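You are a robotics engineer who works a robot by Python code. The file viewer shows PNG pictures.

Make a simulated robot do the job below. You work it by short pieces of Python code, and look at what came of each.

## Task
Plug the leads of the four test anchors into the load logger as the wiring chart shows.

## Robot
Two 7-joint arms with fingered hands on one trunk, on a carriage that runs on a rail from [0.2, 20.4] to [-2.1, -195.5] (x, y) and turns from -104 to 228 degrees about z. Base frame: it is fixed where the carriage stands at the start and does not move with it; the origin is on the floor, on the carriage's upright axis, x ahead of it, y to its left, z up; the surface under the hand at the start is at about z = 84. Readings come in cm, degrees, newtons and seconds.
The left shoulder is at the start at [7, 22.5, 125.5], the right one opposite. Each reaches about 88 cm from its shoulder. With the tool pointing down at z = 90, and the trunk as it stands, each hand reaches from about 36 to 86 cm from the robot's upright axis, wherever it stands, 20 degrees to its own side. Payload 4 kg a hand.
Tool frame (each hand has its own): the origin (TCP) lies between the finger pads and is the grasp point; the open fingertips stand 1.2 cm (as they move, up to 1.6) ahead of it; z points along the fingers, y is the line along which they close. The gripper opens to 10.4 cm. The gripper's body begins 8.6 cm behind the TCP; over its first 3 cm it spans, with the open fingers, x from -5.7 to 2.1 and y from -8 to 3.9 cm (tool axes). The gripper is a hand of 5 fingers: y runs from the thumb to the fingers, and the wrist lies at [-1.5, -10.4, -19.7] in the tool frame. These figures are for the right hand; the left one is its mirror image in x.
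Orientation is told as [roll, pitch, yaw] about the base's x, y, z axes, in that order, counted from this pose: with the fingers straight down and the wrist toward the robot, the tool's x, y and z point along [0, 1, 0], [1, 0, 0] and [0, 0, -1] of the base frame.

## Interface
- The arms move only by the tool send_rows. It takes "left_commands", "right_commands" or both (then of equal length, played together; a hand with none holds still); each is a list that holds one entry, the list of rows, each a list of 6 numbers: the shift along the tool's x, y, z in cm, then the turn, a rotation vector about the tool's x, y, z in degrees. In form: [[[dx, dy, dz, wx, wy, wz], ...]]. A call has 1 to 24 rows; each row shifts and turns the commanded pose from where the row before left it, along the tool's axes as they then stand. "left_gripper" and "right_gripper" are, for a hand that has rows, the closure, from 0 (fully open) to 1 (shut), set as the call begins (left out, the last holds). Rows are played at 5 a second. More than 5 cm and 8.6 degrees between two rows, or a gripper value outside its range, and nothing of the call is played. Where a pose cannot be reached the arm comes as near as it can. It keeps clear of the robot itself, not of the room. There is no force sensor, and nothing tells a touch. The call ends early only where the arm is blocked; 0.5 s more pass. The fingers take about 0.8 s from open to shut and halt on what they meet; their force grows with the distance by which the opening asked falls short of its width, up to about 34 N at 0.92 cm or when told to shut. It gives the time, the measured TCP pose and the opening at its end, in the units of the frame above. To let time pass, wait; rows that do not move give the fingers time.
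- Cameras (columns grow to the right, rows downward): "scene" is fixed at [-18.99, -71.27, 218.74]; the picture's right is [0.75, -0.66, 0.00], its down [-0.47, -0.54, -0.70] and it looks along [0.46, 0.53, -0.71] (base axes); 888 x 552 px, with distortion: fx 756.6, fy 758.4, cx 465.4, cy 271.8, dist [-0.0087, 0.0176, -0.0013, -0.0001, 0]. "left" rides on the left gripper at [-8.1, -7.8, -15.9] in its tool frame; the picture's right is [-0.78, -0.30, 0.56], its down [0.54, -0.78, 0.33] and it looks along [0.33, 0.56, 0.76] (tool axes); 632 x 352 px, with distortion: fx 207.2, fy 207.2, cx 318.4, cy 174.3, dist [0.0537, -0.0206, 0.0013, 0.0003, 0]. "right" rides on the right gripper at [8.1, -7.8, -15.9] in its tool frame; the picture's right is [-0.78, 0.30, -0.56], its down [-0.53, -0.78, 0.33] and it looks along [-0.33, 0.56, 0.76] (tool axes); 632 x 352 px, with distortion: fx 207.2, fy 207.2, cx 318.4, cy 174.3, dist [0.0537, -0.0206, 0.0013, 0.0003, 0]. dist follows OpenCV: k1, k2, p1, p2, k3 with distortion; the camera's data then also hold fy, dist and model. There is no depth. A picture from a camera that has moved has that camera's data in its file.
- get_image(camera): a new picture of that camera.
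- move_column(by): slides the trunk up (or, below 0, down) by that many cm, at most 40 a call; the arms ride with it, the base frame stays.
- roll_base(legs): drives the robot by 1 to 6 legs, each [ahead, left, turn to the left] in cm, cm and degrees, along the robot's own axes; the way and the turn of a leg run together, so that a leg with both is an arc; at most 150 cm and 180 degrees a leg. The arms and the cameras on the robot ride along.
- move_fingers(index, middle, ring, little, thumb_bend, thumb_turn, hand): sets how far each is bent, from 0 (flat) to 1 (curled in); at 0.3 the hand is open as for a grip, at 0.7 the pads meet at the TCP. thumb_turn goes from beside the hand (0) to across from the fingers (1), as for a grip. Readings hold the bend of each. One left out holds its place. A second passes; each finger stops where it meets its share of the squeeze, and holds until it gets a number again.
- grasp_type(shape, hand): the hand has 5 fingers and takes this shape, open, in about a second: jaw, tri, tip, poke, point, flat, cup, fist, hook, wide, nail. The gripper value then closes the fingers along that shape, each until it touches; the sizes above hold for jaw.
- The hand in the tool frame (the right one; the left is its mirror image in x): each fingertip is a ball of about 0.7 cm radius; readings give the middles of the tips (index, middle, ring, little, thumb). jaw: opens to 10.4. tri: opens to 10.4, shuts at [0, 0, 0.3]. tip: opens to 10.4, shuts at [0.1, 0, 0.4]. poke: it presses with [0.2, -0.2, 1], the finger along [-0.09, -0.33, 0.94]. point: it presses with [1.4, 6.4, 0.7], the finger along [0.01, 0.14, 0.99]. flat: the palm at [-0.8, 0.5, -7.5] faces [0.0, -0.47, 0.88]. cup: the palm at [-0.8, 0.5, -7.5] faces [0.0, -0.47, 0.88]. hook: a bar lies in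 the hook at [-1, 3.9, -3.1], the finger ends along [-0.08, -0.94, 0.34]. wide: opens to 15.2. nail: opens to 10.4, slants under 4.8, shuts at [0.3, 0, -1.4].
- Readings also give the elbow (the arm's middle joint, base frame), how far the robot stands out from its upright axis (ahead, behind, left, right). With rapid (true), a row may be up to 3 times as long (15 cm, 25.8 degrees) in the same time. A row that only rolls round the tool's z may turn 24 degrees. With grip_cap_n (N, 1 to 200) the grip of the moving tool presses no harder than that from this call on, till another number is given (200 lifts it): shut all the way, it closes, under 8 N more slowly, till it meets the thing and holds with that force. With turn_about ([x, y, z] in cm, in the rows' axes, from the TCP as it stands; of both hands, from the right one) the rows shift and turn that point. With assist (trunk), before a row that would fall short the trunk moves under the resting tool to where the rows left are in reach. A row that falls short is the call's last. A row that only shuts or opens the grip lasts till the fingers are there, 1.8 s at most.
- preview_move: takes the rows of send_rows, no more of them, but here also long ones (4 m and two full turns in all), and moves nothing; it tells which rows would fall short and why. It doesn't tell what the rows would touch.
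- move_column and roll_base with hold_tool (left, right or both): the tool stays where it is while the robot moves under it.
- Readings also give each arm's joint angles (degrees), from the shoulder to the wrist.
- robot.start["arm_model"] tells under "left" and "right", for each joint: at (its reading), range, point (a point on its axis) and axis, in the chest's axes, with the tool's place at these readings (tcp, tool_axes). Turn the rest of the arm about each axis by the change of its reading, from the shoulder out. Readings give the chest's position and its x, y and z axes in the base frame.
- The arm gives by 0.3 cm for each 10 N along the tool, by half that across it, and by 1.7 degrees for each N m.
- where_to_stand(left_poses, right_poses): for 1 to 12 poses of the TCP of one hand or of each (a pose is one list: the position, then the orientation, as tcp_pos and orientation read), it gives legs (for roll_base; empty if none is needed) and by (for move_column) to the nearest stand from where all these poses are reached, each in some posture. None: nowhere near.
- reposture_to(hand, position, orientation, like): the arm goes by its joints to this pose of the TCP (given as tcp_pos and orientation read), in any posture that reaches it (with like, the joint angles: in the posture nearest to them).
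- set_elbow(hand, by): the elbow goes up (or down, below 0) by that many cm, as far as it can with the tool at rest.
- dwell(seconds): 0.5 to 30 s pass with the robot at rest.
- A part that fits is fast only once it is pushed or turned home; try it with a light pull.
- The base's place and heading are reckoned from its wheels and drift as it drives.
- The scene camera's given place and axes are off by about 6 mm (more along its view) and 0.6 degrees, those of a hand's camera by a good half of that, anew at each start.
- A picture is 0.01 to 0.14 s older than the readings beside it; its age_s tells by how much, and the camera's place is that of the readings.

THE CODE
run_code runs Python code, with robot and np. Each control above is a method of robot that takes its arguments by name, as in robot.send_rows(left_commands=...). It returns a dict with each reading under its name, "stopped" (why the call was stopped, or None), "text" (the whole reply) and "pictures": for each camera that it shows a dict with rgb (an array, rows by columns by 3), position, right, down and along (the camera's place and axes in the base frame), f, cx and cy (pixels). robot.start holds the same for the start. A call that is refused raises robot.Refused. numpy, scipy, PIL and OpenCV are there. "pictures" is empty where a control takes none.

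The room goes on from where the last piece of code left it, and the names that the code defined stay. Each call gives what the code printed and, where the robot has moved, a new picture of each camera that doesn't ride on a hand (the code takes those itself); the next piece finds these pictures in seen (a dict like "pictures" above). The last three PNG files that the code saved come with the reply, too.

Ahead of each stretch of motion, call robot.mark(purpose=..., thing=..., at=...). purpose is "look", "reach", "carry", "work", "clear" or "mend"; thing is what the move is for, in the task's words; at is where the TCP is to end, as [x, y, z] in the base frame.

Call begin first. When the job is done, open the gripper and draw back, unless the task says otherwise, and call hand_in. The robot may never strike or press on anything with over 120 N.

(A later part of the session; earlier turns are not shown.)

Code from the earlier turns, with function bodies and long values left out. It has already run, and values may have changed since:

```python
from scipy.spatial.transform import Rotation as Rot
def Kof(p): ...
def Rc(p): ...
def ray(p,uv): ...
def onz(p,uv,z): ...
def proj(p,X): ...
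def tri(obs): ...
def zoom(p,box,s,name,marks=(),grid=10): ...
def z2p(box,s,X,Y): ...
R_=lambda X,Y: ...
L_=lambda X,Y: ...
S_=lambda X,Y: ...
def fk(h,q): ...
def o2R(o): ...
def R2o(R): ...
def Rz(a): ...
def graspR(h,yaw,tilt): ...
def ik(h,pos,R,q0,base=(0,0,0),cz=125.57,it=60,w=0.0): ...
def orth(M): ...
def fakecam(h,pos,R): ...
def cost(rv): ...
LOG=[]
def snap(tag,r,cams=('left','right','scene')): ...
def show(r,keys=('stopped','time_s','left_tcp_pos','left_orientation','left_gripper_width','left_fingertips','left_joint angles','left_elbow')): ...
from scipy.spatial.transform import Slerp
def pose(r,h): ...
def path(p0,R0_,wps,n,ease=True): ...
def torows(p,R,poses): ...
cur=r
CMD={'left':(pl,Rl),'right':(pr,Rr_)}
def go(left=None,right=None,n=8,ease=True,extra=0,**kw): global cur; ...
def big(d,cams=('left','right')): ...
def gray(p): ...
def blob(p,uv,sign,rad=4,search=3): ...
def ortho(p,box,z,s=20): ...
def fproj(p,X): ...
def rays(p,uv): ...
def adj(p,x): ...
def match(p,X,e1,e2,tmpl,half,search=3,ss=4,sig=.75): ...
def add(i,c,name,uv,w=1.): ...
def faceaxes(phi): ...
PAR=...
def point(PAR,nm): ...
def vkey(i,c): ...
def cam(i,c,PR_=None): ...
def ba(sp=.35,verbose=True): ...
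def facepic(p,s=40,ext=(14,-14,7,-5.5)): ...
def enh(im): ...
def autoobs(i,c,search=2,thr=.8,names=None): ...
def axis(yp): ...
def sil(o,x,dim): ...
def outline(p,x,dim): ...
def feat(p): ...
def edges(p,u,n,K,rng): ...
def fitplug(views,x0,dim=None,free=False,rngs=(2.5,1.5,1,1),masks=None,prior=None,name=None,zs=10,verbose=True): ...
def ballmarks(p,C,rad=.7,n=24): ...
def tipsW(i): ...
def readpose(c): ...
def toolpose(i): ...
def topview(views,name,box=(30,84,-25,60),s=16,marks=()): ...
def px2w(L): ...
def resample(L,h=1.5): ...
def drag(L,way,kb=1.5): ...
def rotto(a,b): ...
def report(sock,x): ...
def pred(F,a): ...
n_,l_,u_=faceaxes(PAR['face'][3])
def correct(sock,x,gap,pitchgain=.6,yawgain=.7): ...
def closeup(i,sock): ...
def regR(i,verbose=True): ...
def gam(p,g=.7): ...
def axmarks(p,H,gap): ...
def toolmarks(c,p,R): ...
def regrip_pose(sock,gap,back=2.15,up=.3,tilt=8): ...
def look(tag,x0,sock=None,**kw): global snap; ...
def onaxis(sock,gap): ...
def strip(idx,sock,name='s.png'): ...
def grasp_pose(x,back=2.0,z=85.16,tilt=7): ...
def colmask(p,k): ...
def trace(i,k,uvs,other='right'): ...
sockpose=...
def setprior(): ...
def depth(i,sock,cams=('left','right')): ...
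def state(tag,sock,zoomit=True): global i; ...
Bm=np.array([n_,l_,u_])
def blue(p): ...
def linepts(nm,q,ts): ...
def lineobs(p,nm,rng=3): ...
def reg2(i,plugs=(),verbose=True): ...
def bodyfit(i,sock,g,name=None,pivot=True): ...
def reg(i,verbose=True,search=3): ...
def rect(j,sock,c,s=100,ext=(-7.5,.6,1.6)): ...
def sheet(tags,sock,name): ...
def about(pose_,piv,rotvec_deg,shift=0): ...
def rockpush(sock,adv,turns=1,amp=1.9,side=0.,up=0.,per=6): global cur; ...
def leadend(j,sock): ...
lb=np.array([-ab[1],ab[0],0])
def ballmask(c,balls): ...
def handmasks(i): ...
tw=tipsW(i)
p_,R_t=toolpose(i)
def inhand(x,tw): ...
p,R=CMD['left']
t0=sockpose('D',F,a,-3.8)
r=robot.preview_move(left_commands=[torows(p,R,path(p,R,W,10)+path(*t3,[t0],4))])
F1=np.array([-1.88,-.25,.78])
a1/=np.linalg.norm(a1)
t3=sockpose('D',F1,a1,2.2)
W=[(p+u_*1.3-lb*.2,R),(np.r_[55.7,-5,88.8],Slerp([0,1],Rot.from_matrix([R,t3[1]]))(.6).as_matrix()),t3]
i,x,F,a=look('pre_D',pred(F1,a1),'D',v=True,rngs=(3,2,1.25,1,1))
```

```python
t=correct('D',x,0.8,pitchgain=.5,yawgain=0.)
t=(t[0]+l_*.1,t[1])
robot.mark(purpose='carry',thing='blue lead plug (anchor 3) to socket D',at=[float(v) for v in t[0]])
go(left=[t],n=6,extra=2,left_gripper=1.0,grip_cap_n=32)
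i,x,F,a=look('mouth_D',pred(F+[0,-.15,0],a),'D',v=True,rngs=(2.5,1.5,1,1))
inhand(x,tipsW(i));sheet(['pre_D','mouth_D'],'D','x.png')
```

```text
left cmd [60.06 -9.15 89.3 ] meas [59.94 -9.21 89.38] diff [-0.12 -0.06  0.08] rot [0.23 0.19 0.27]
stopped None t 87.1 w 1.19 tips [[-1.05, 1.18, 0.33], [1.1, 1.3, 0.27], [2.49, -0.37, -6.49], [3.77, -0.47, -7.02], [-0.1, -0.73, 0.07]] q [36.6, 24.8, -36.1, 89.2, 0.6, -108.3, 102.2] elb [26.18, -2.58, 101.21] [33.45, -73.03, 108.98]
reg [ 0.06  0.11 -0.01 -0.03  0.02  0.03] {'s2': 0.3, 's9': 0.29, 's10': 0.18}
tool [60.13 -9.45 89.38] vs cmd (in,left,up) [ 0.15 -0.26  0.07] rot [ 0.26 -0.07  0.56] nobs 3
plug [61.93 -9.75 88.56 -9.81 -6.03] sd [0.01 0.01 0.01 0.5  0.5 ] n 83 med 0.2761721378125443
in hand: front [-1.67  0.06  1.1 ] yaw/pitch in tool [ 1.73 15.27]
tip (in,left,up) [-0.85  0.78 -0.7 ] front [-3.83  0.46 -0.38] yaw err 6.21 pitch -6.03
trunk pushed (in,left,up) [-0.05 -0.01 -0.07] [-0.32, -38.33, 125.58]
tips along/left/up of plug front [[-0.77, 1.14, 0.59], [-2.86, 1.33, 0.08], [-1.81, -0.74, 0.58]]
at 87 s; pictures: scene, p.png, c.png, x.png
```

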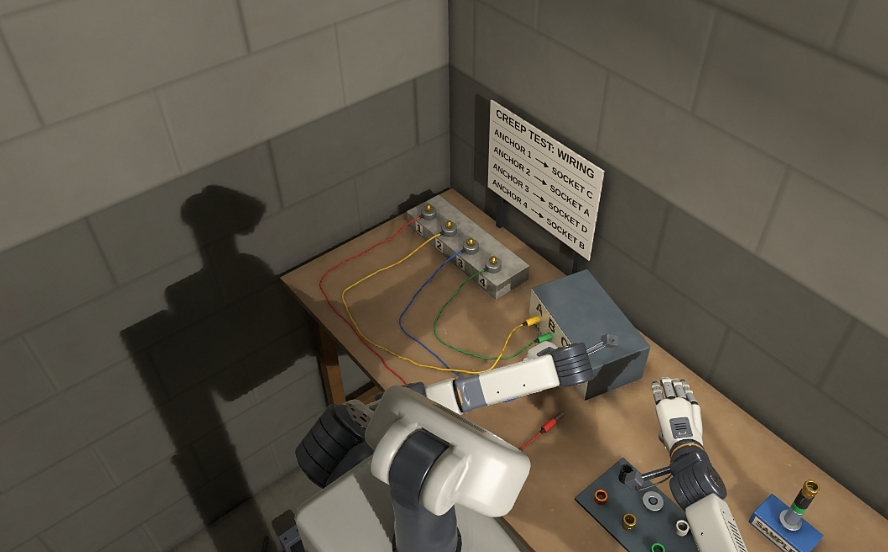

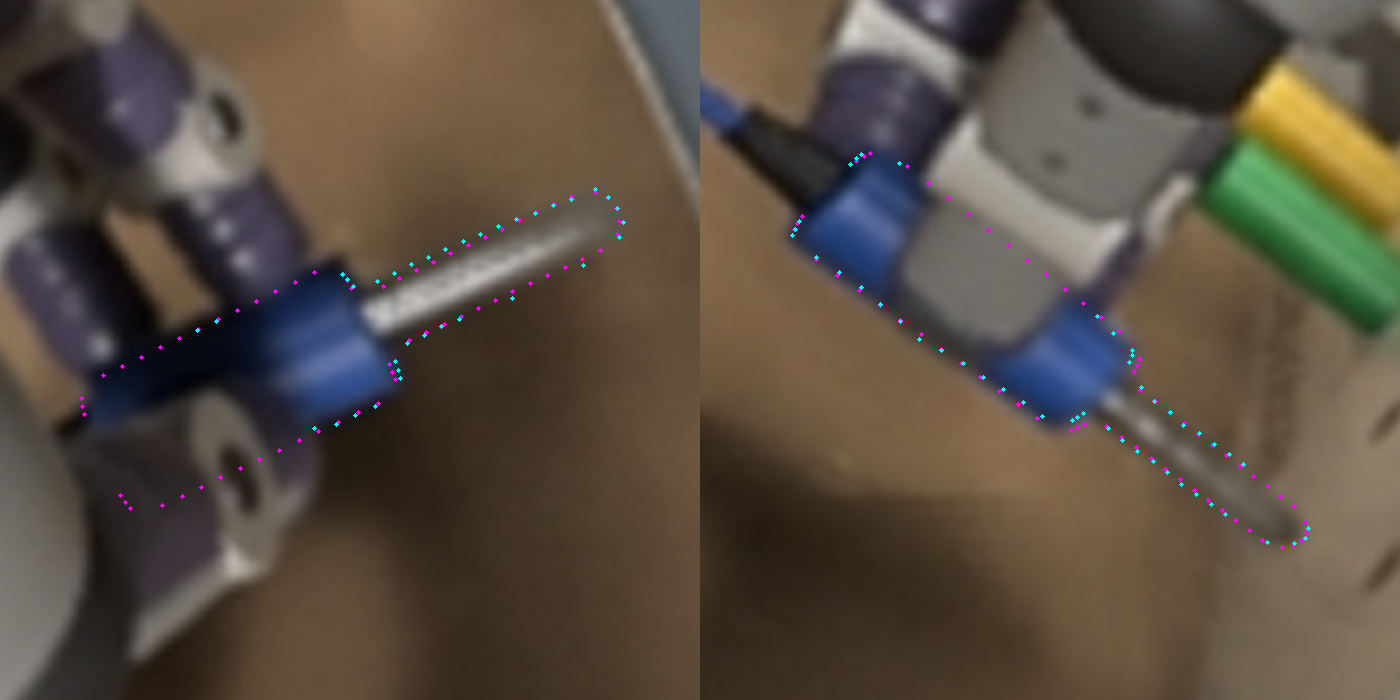

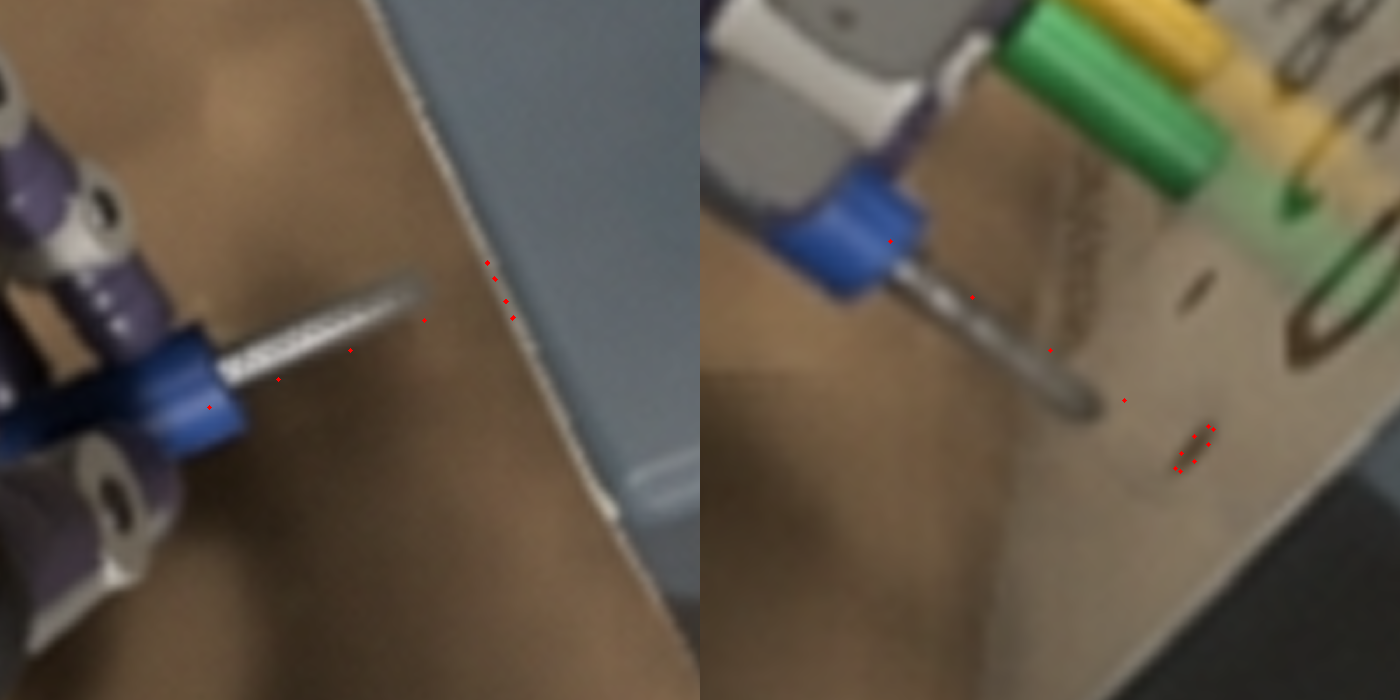

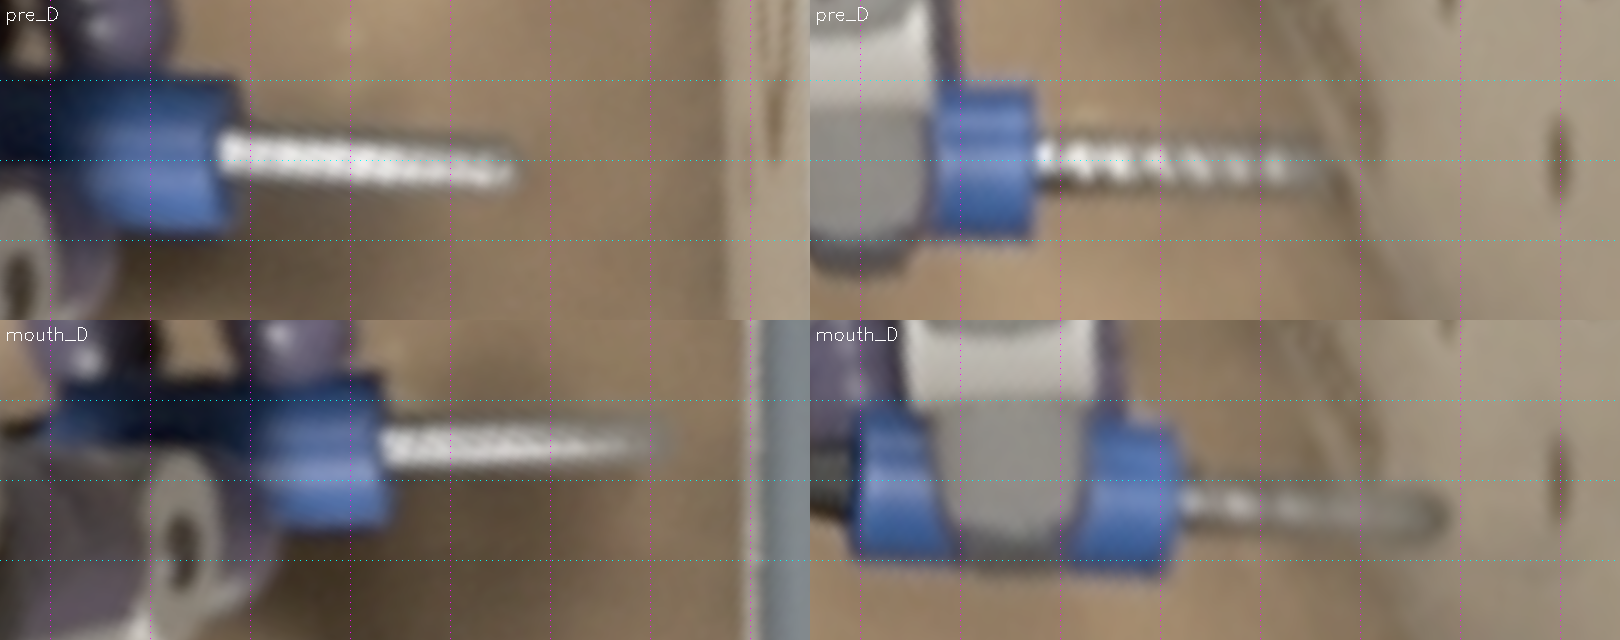

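```python
t=correct('D',x,0.7,pitchgain=.85,yawgain=.7)
robot.mark(purpose='carry',thing='blue lead plug (anchor 3) to socket D',at=[float(v) for v in t[0]])
go(left=[t],n=4,extra=1,left_gripper=1.0,grip_cap_n=12)
i,x,F,a=look('mouth_D2',pred(F,a),'D',v=True,rngs=(2.5,1.5,1,1))
inhand(x,tipsW(i));sheet(['mouth_D','mouth_D2'],'D','x.png')
```

```text
left cmd [59.98 -9.56 89.57] meas [60.04 -9.53 89.6 ] diff [0.06 0.03 0.03] rot [-0.04  0.08 -0.09]
stopped None t 88.6 w 1.37 tips [[-0.92, 1.25, 0.42], [0.84, 1.48, 0.27], [2.49, -0.37, -6.49], [3.77, -0.47, -7.02], [-0.22, -1.09, 0.21]] q [33.0, 27.5, -35.3, 95.0, 0.8, -102.9, 102.4] elb [24.16, -1.26, 100.61] [33.45, -73.03, 108.98]
reg [ 0.07 -0.06 -0.12  0.07  0.15  0.03] {'LC': 0.83, 'LD': 0.05, 's2': 0.19, 's9': 0.24, 's10': 0.35}
tool [59.9  -9.88 89.71] vs cmd (in,left,up) [ 0.01 -0.33  0.14] rot [-0.06 -0.01 -0.1 ] nobs 5
plug [ 61.82 -10.36  88.96 -14.72  -2.11] sd [0.01 0.01 0.01 0.3  0.3 ] n 91 med 0.2018372520285457
in hand: front [-1.73  0.09  1.22] yaw/pitch in tool [ 1.87 16.38]
tip (in,left,up) [-0.76 -0.09 -0.1 ] front [-3.77 -0.16  0.01] yaw err 1.3 pitch -2.11
trunk pushed (in,left,up) [-0.02  0.02 -0.02] [-0.33, -38.34, 125.58]
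tips along/left/up of plug front [[-0.97, 1.19, 0.53], [-2.69, 1.48, 0.18], [-1.77, -1.12, 0.54]]
at 89 s; pictures: scene, p.png, c.png, x.png
```

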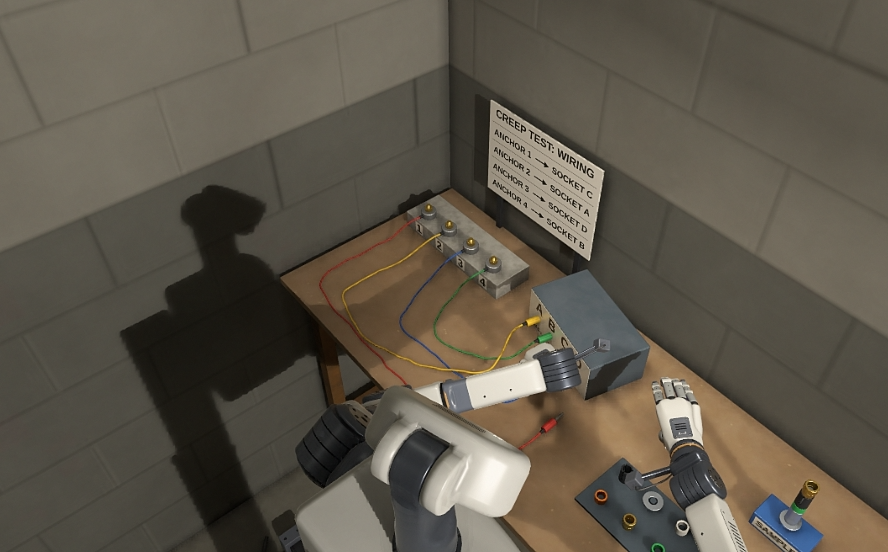

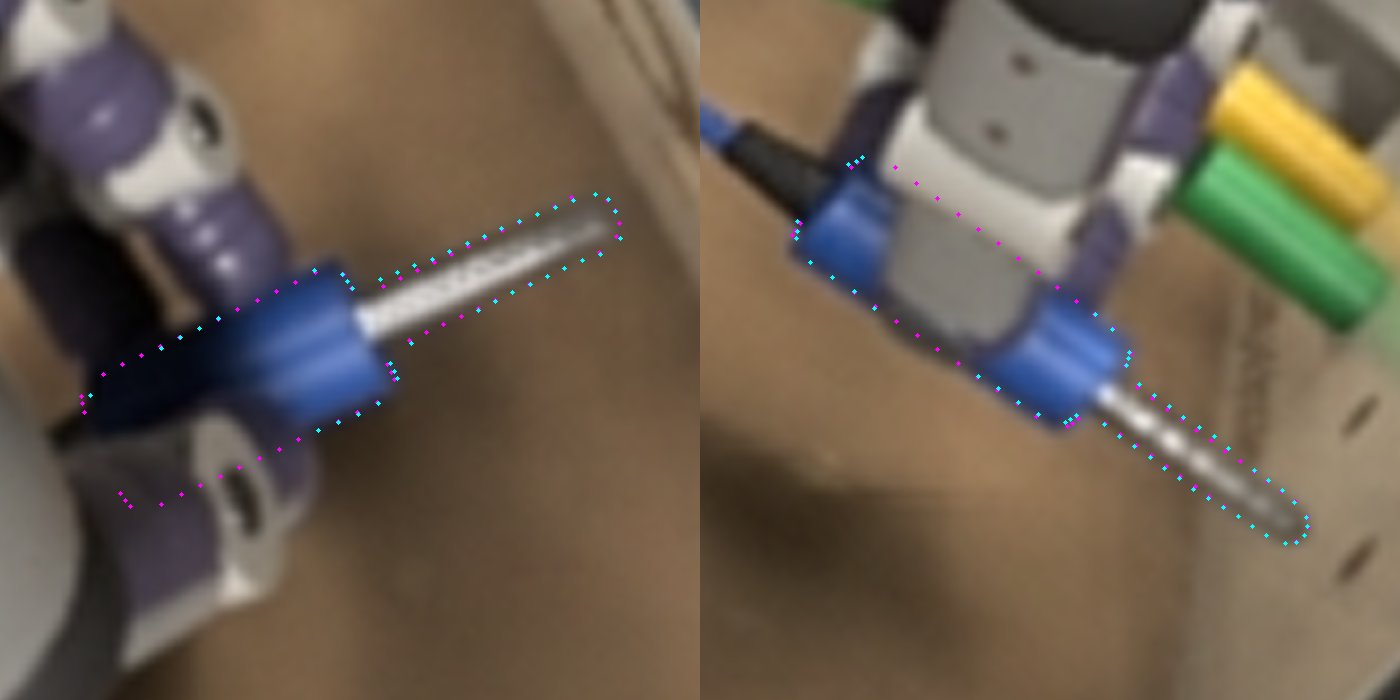

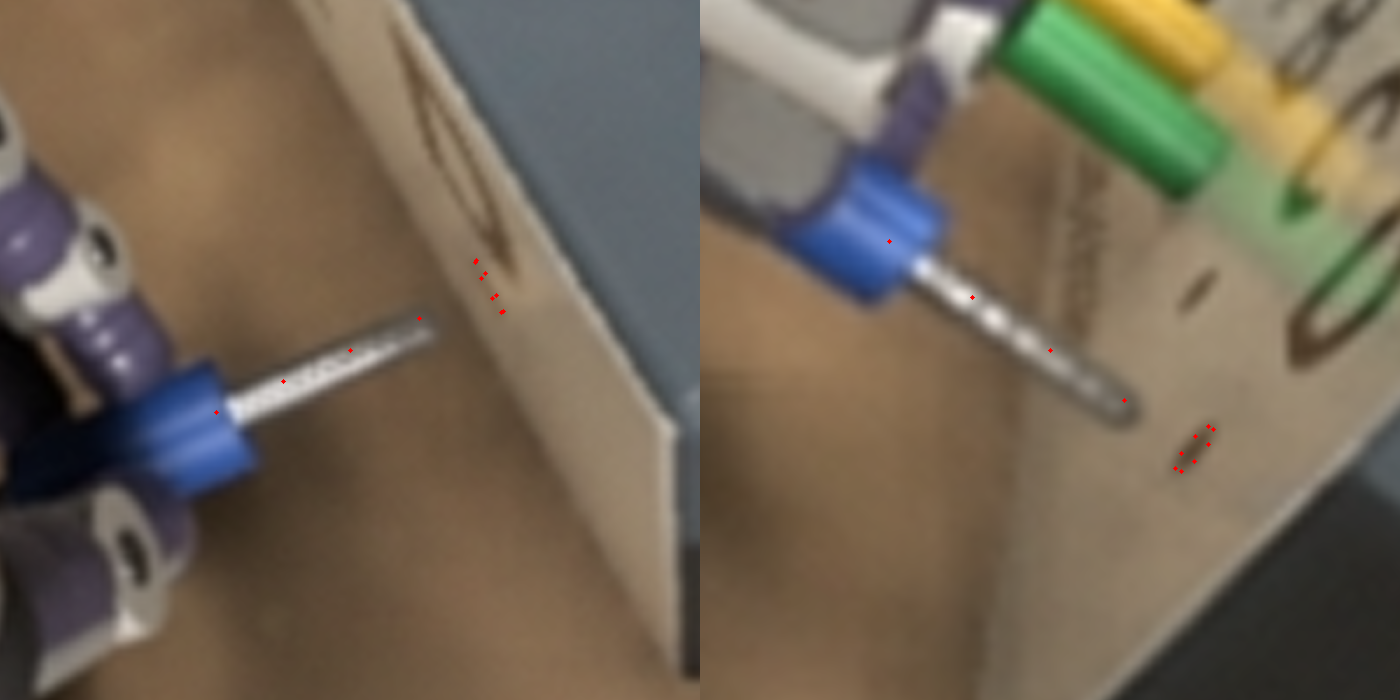

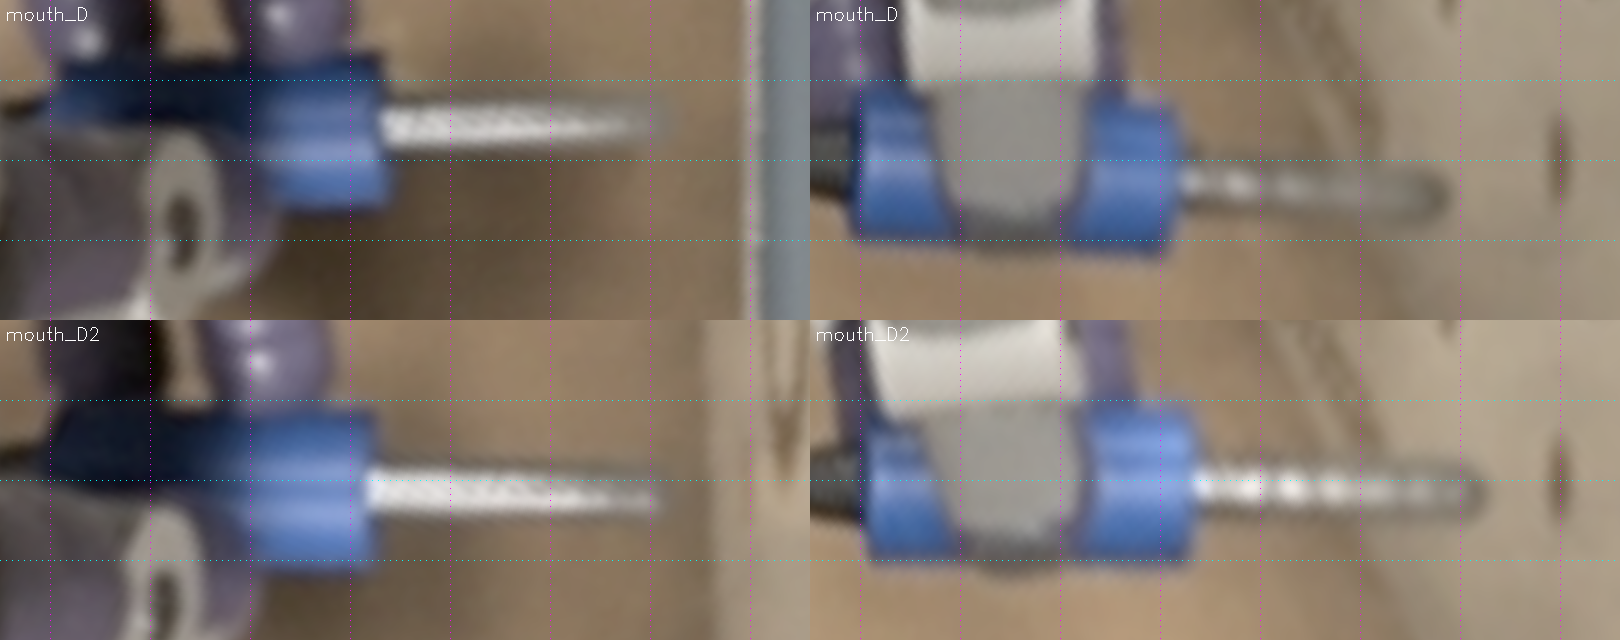

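```python
t=correct('D',x,0.22,pitchgain=.7,yawgain=.3)
robot.mark(purpose='carry',thing='blue lead plug (anchor 3) to socket D',at=[float(v) for v in t[0]])
go(left=[t],n=3)
i,x,F,a=look('mouth_D3',pred(F,a),'D',v=True,rngs=(1.5,1,1))
inhand(x,tipsW(i));sheet(['mouth_D2','mouth_D3'],'D','x.png')
```

```text
left cmd [60.52 -9.59 89.54] meas [60.41 -9.66 89.63] diff [-0.11 -0.07  0.09] rot [-0.2   0.01  0.2 ]
stopped None t 89.7 w 1.4 tips [[-0.92, 1.25, 0.42], [0.84, 1.48, 0.27], [2.49, -0.37, -6.49], [3.77, -0.47, -7.02], [-0.08, -1.1, 0.1]] q [32.8, 27.3, -35.0, 94.8, 0.4, -101.4, 103.1] elb [24.43, -1.17, 100.85] [33.45, -73.03, 108.98]
reg [-0.02  0.17 -0.29 -0.11  0.44 -0.02] {'LC': 0.15, 'LD': 0.07, 's2': 0.52, 's9': 0.16, 's10': 0.41}
tool [60.43 -9.99 89.68] vs cmd (in,left,up) [ 0.03 -0.41  0.14] rot [-0.25 -0.08  0.32] nobs 5
plug [ 62.33 -10.5   89.   -16.     0.03] sd [0.01 0.01 0.01 0.34 0.35] n 93 med 0.22395401704487047
in hand: front [-1.71  0.05  1.19] yaw/pitch in tool [ 0.51 15.8 ]
tip (in,left,up) [-0.23 -0.15  0.06] front [-3.24 -0.15  0.06] yaw err 0.02 pitch 0.03
trunk pushed (in,left,up) [-0.07  0.03 -0.03] [-0.31, -38.36, 125.58]
tips along/left/up of plug front [[-0.96, 1.21, 0.52], [-2.69, 1.45, 0.18], [-1.87, -1.13, 0.61]]
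at 90 s; pictures: scene, p.png, c.png, x.png
```

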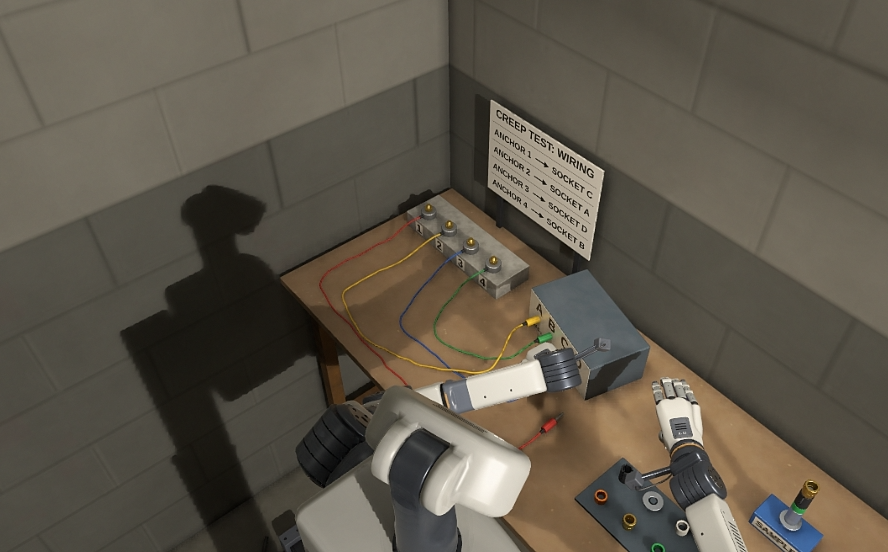

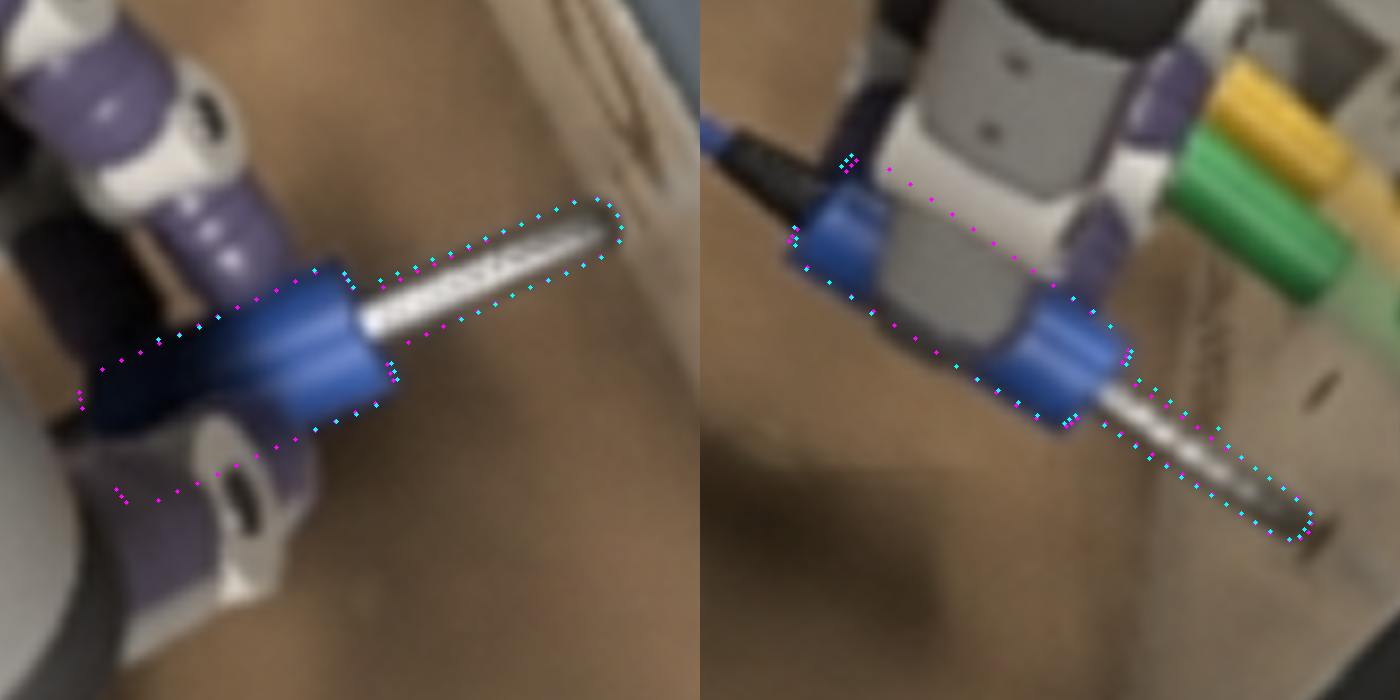

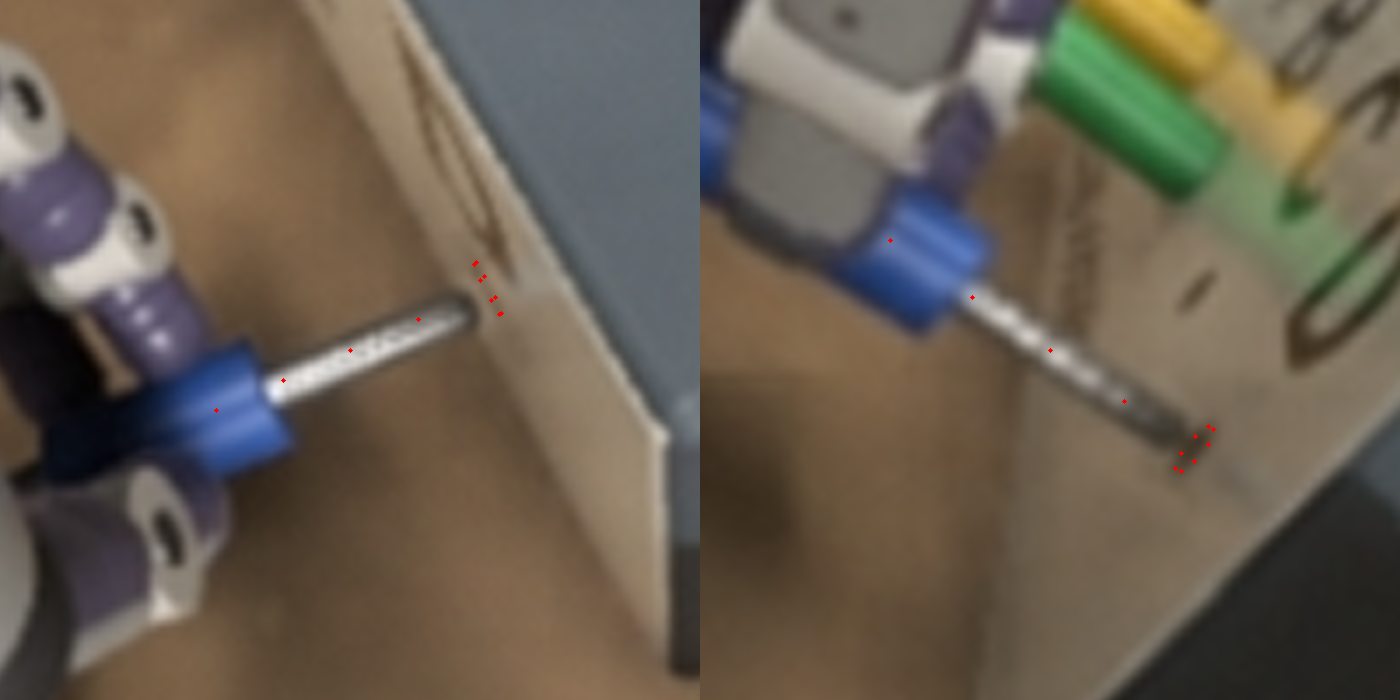

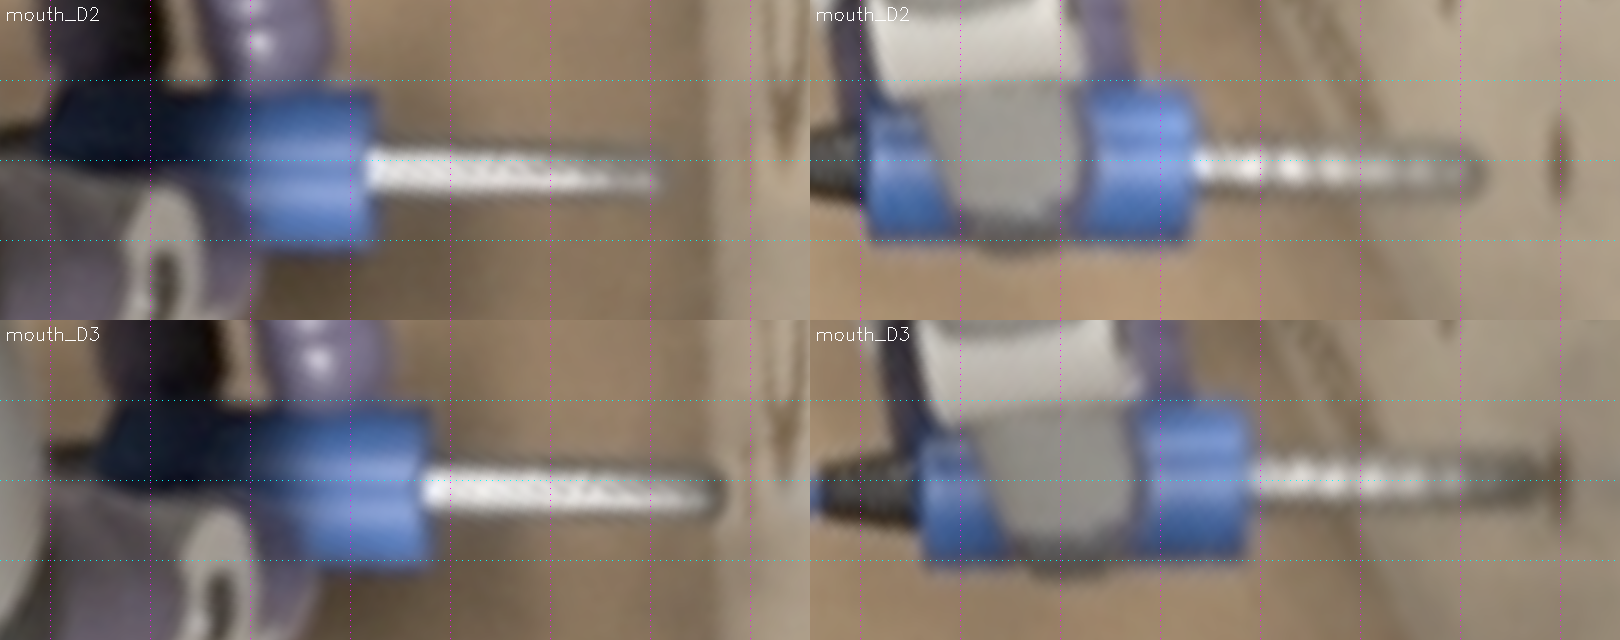

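```python
p,R=CMD['left'];q=p+l_*.16-u_*.05
robot.mark(purpose='work',thing='blue lead plug into socket D',at=[float(v) for v in q+n_*1.28])
cur=robot.send_rows(left_commands=[torows(p,R,[(q+n_*s,R) for s in(.08,.3,.6,.95,1.28)])]);CMD['left']=(q+n_*1.28,R)
print(cur['stopped'],cur['time_s'],cur['left_gripper_width'],cur['left_fingertips'])
i,x,F,a=look('in_D',pred(F,a),'D',v=True,rngs=(2,1.5,1,1))
inhand(x,tipsW(i));sheet(['mouth_D3','in_D'],'D','x.png')
```

```text
None 91.1 1.27 [[-0.8, 1.3, 0.41], [0.84, 1.48, 0.27], [2.49, -0.37, -6.49], [3.77, -0.47, -7.02], [0.04, -0.96, 0.19]]
reg [ 0.09 -0.    0.01  0.01  0.07  0.02] {'s9': 0.08, 's10': 0.08}
tool [ 61.67 -10.    89.55] vs cmd (in,left,up) [-0.06 -0.24  0.06] rot [-0.21 -0.18  0.35] nobs 2
plug [ 63.51 -10.55  88.9  -16.37   0.52] sd [0.01 0.01 0.01 0.48 0.4 ] n 70 med 0.2367510182142295
in hand: front [-1.67  0.01  1.15] yaw/pitch in tool [ 0.08 15.41]
tip (in,left,up) [ 0.92  0.11 -0.02] front [-2.09  0.13 -0.05] yaw err -0.36 pitch 0.52
trunk pushed (in,left,up) [-0.09  0.   -0.04] [-0.44, -38.4, 125.58]
tips along/left/up of plug front [[-1.03, 1.3, 0.48], [-2.65, 1.48, 0.18], [-1.9, -0.96, 0.48]]
at 91 s; pictures: scene, p.png, c.png, x.png
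```

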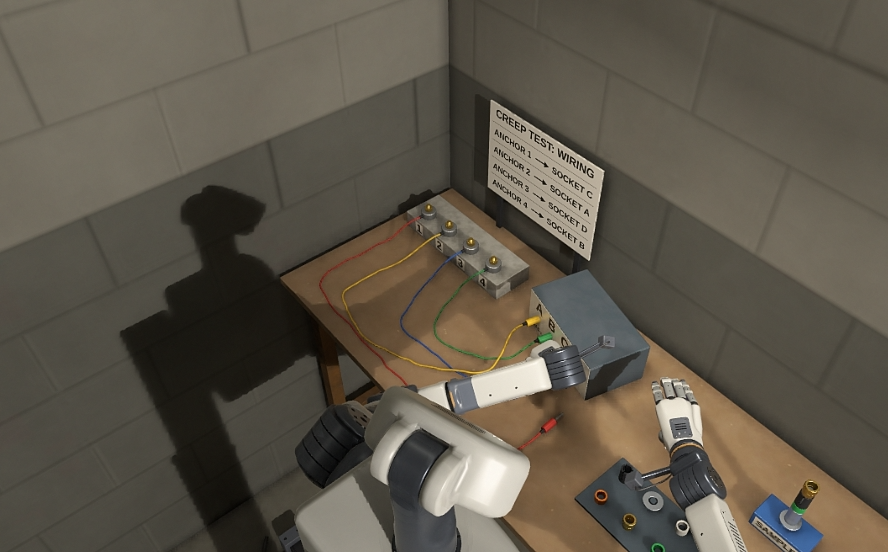

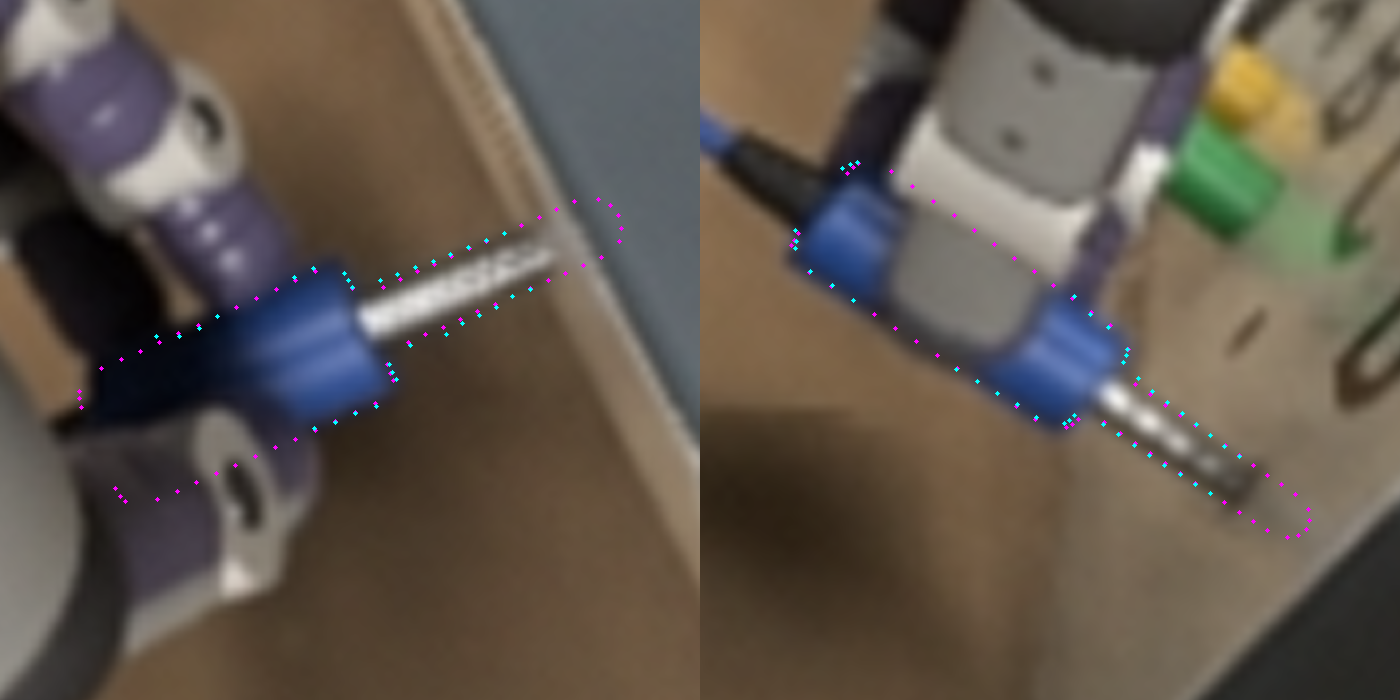

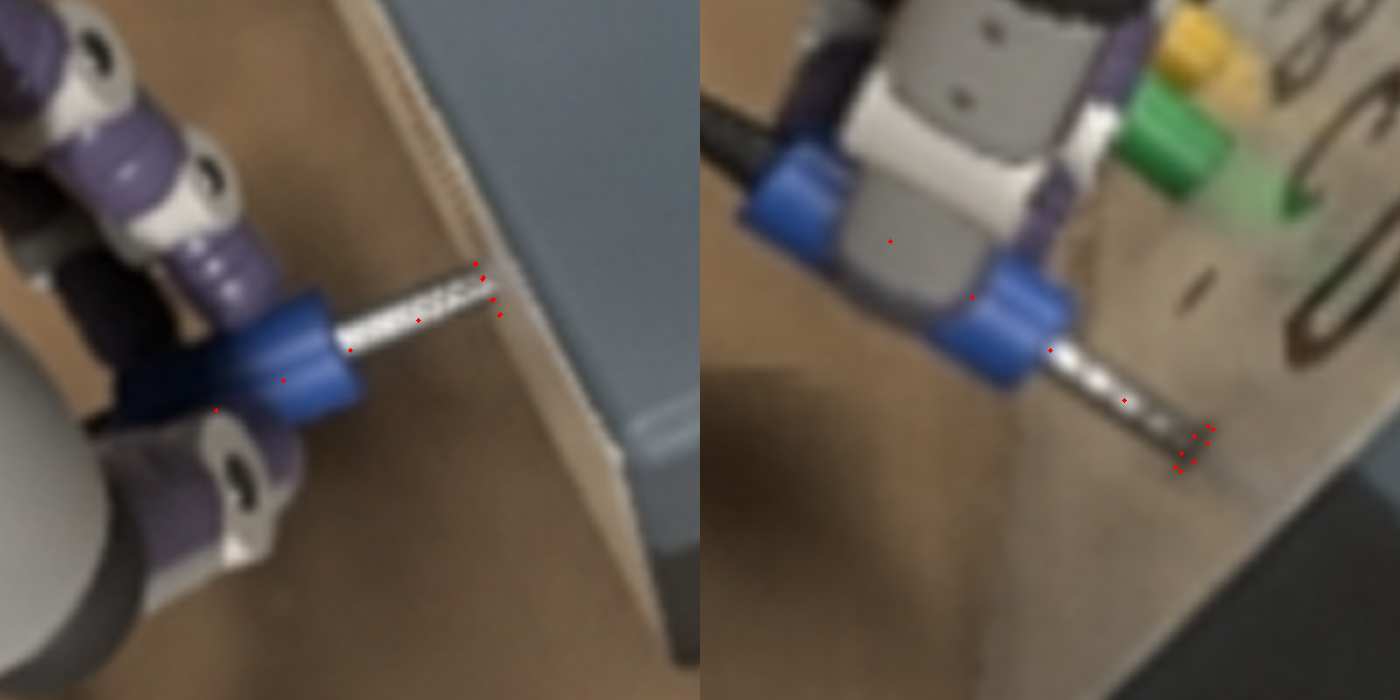

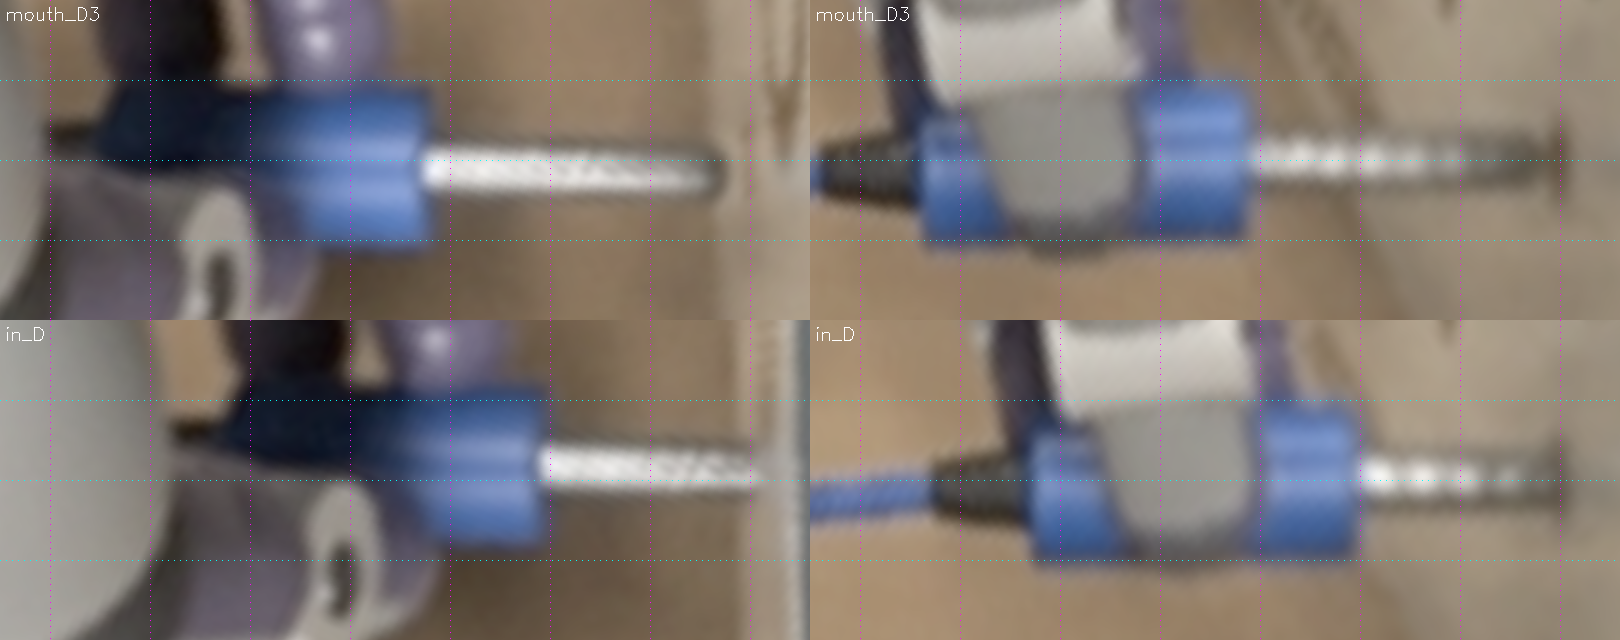

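```python
t=regrip_pose('D',2.08,back=2.12,up=.28,tilt=7);t=(t[0]+l_*.12,graspR('left',PAR['face'][3],7))
p,R=CMD['left'];print(Bm@(t[0]-p))
robot.mark(purpose='work',thing='blue lead plug in socket D: firm grip for the push',at=[float(v) for v in t[0]])
go(left=[(p,R)],n=1,extra=0,left_gripper=0.73)
go(left=[t],n=3)
state('regrip_D','D');sheet(['in_D','regrip_D'],'D','x.png');print(Bm@(tipsW(i)-point(PAR,'D')).T)
```

```text
[-0.33  0.18 -0.4 ]
left cmd [61.79 -9.79 89.49] meas [ 61.58 -10.01  89.42] diff [-0.21 -0.22 -0.07] rot [-0.29  0.03  0.2 ]
stopped None t 92.4 w 3.06 tips [[-0.75, 2.22, 0.37], [0.86, 2.06, 0.41], [2.55, -0.64, -5.77], [3.7, -0.8, -6.43], [0.04, -2.33, 0.18]] q [34.4, 26.0, -35.1, 91.6, 0.1, -100.1, 102.6] elb [25.38, -2.1, 100.86] [33.45, -73.03, 108.98]
left cmd [61.53 -9.52 89.09] meas [61.48 -9.51 89.18] diff [-0.05  0.01  0.09] rot [ 0.07 -0.12  0.02]
stopped None t 93.4 w 3.06 tips [[-0.75, 2.22, 0.37], [0.86, 2.06, 0.41], [2.49, -0.73, -5.51], [3.61, -0.81, -6.21], [0.04, -2.33, 0.18]] q [38.6, 23.8, -36.7, 85.5, 1.3, -105.6, 97.6] elb [27.48, -2.88, 102.2] [33.59, -73.34, 108.71]
regrip_D gap {'left': 1.78, 'right': 2.18} tool-cmd [ 0.14 -0.21  0.13] rot [-0.07 -0.36  0.27] trunk [-0.03  0.04 -0.03] tool-sock [-4.14  0.36  0.28] nobs 2
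[[-3.36 -4.95 -4.14]
 [ 2.59  2.42 -1.97]
 [ 0.01 -0.24  0.1 ]]
at 93 s; pictures: scene, st_regrip_D.png, x.png
```

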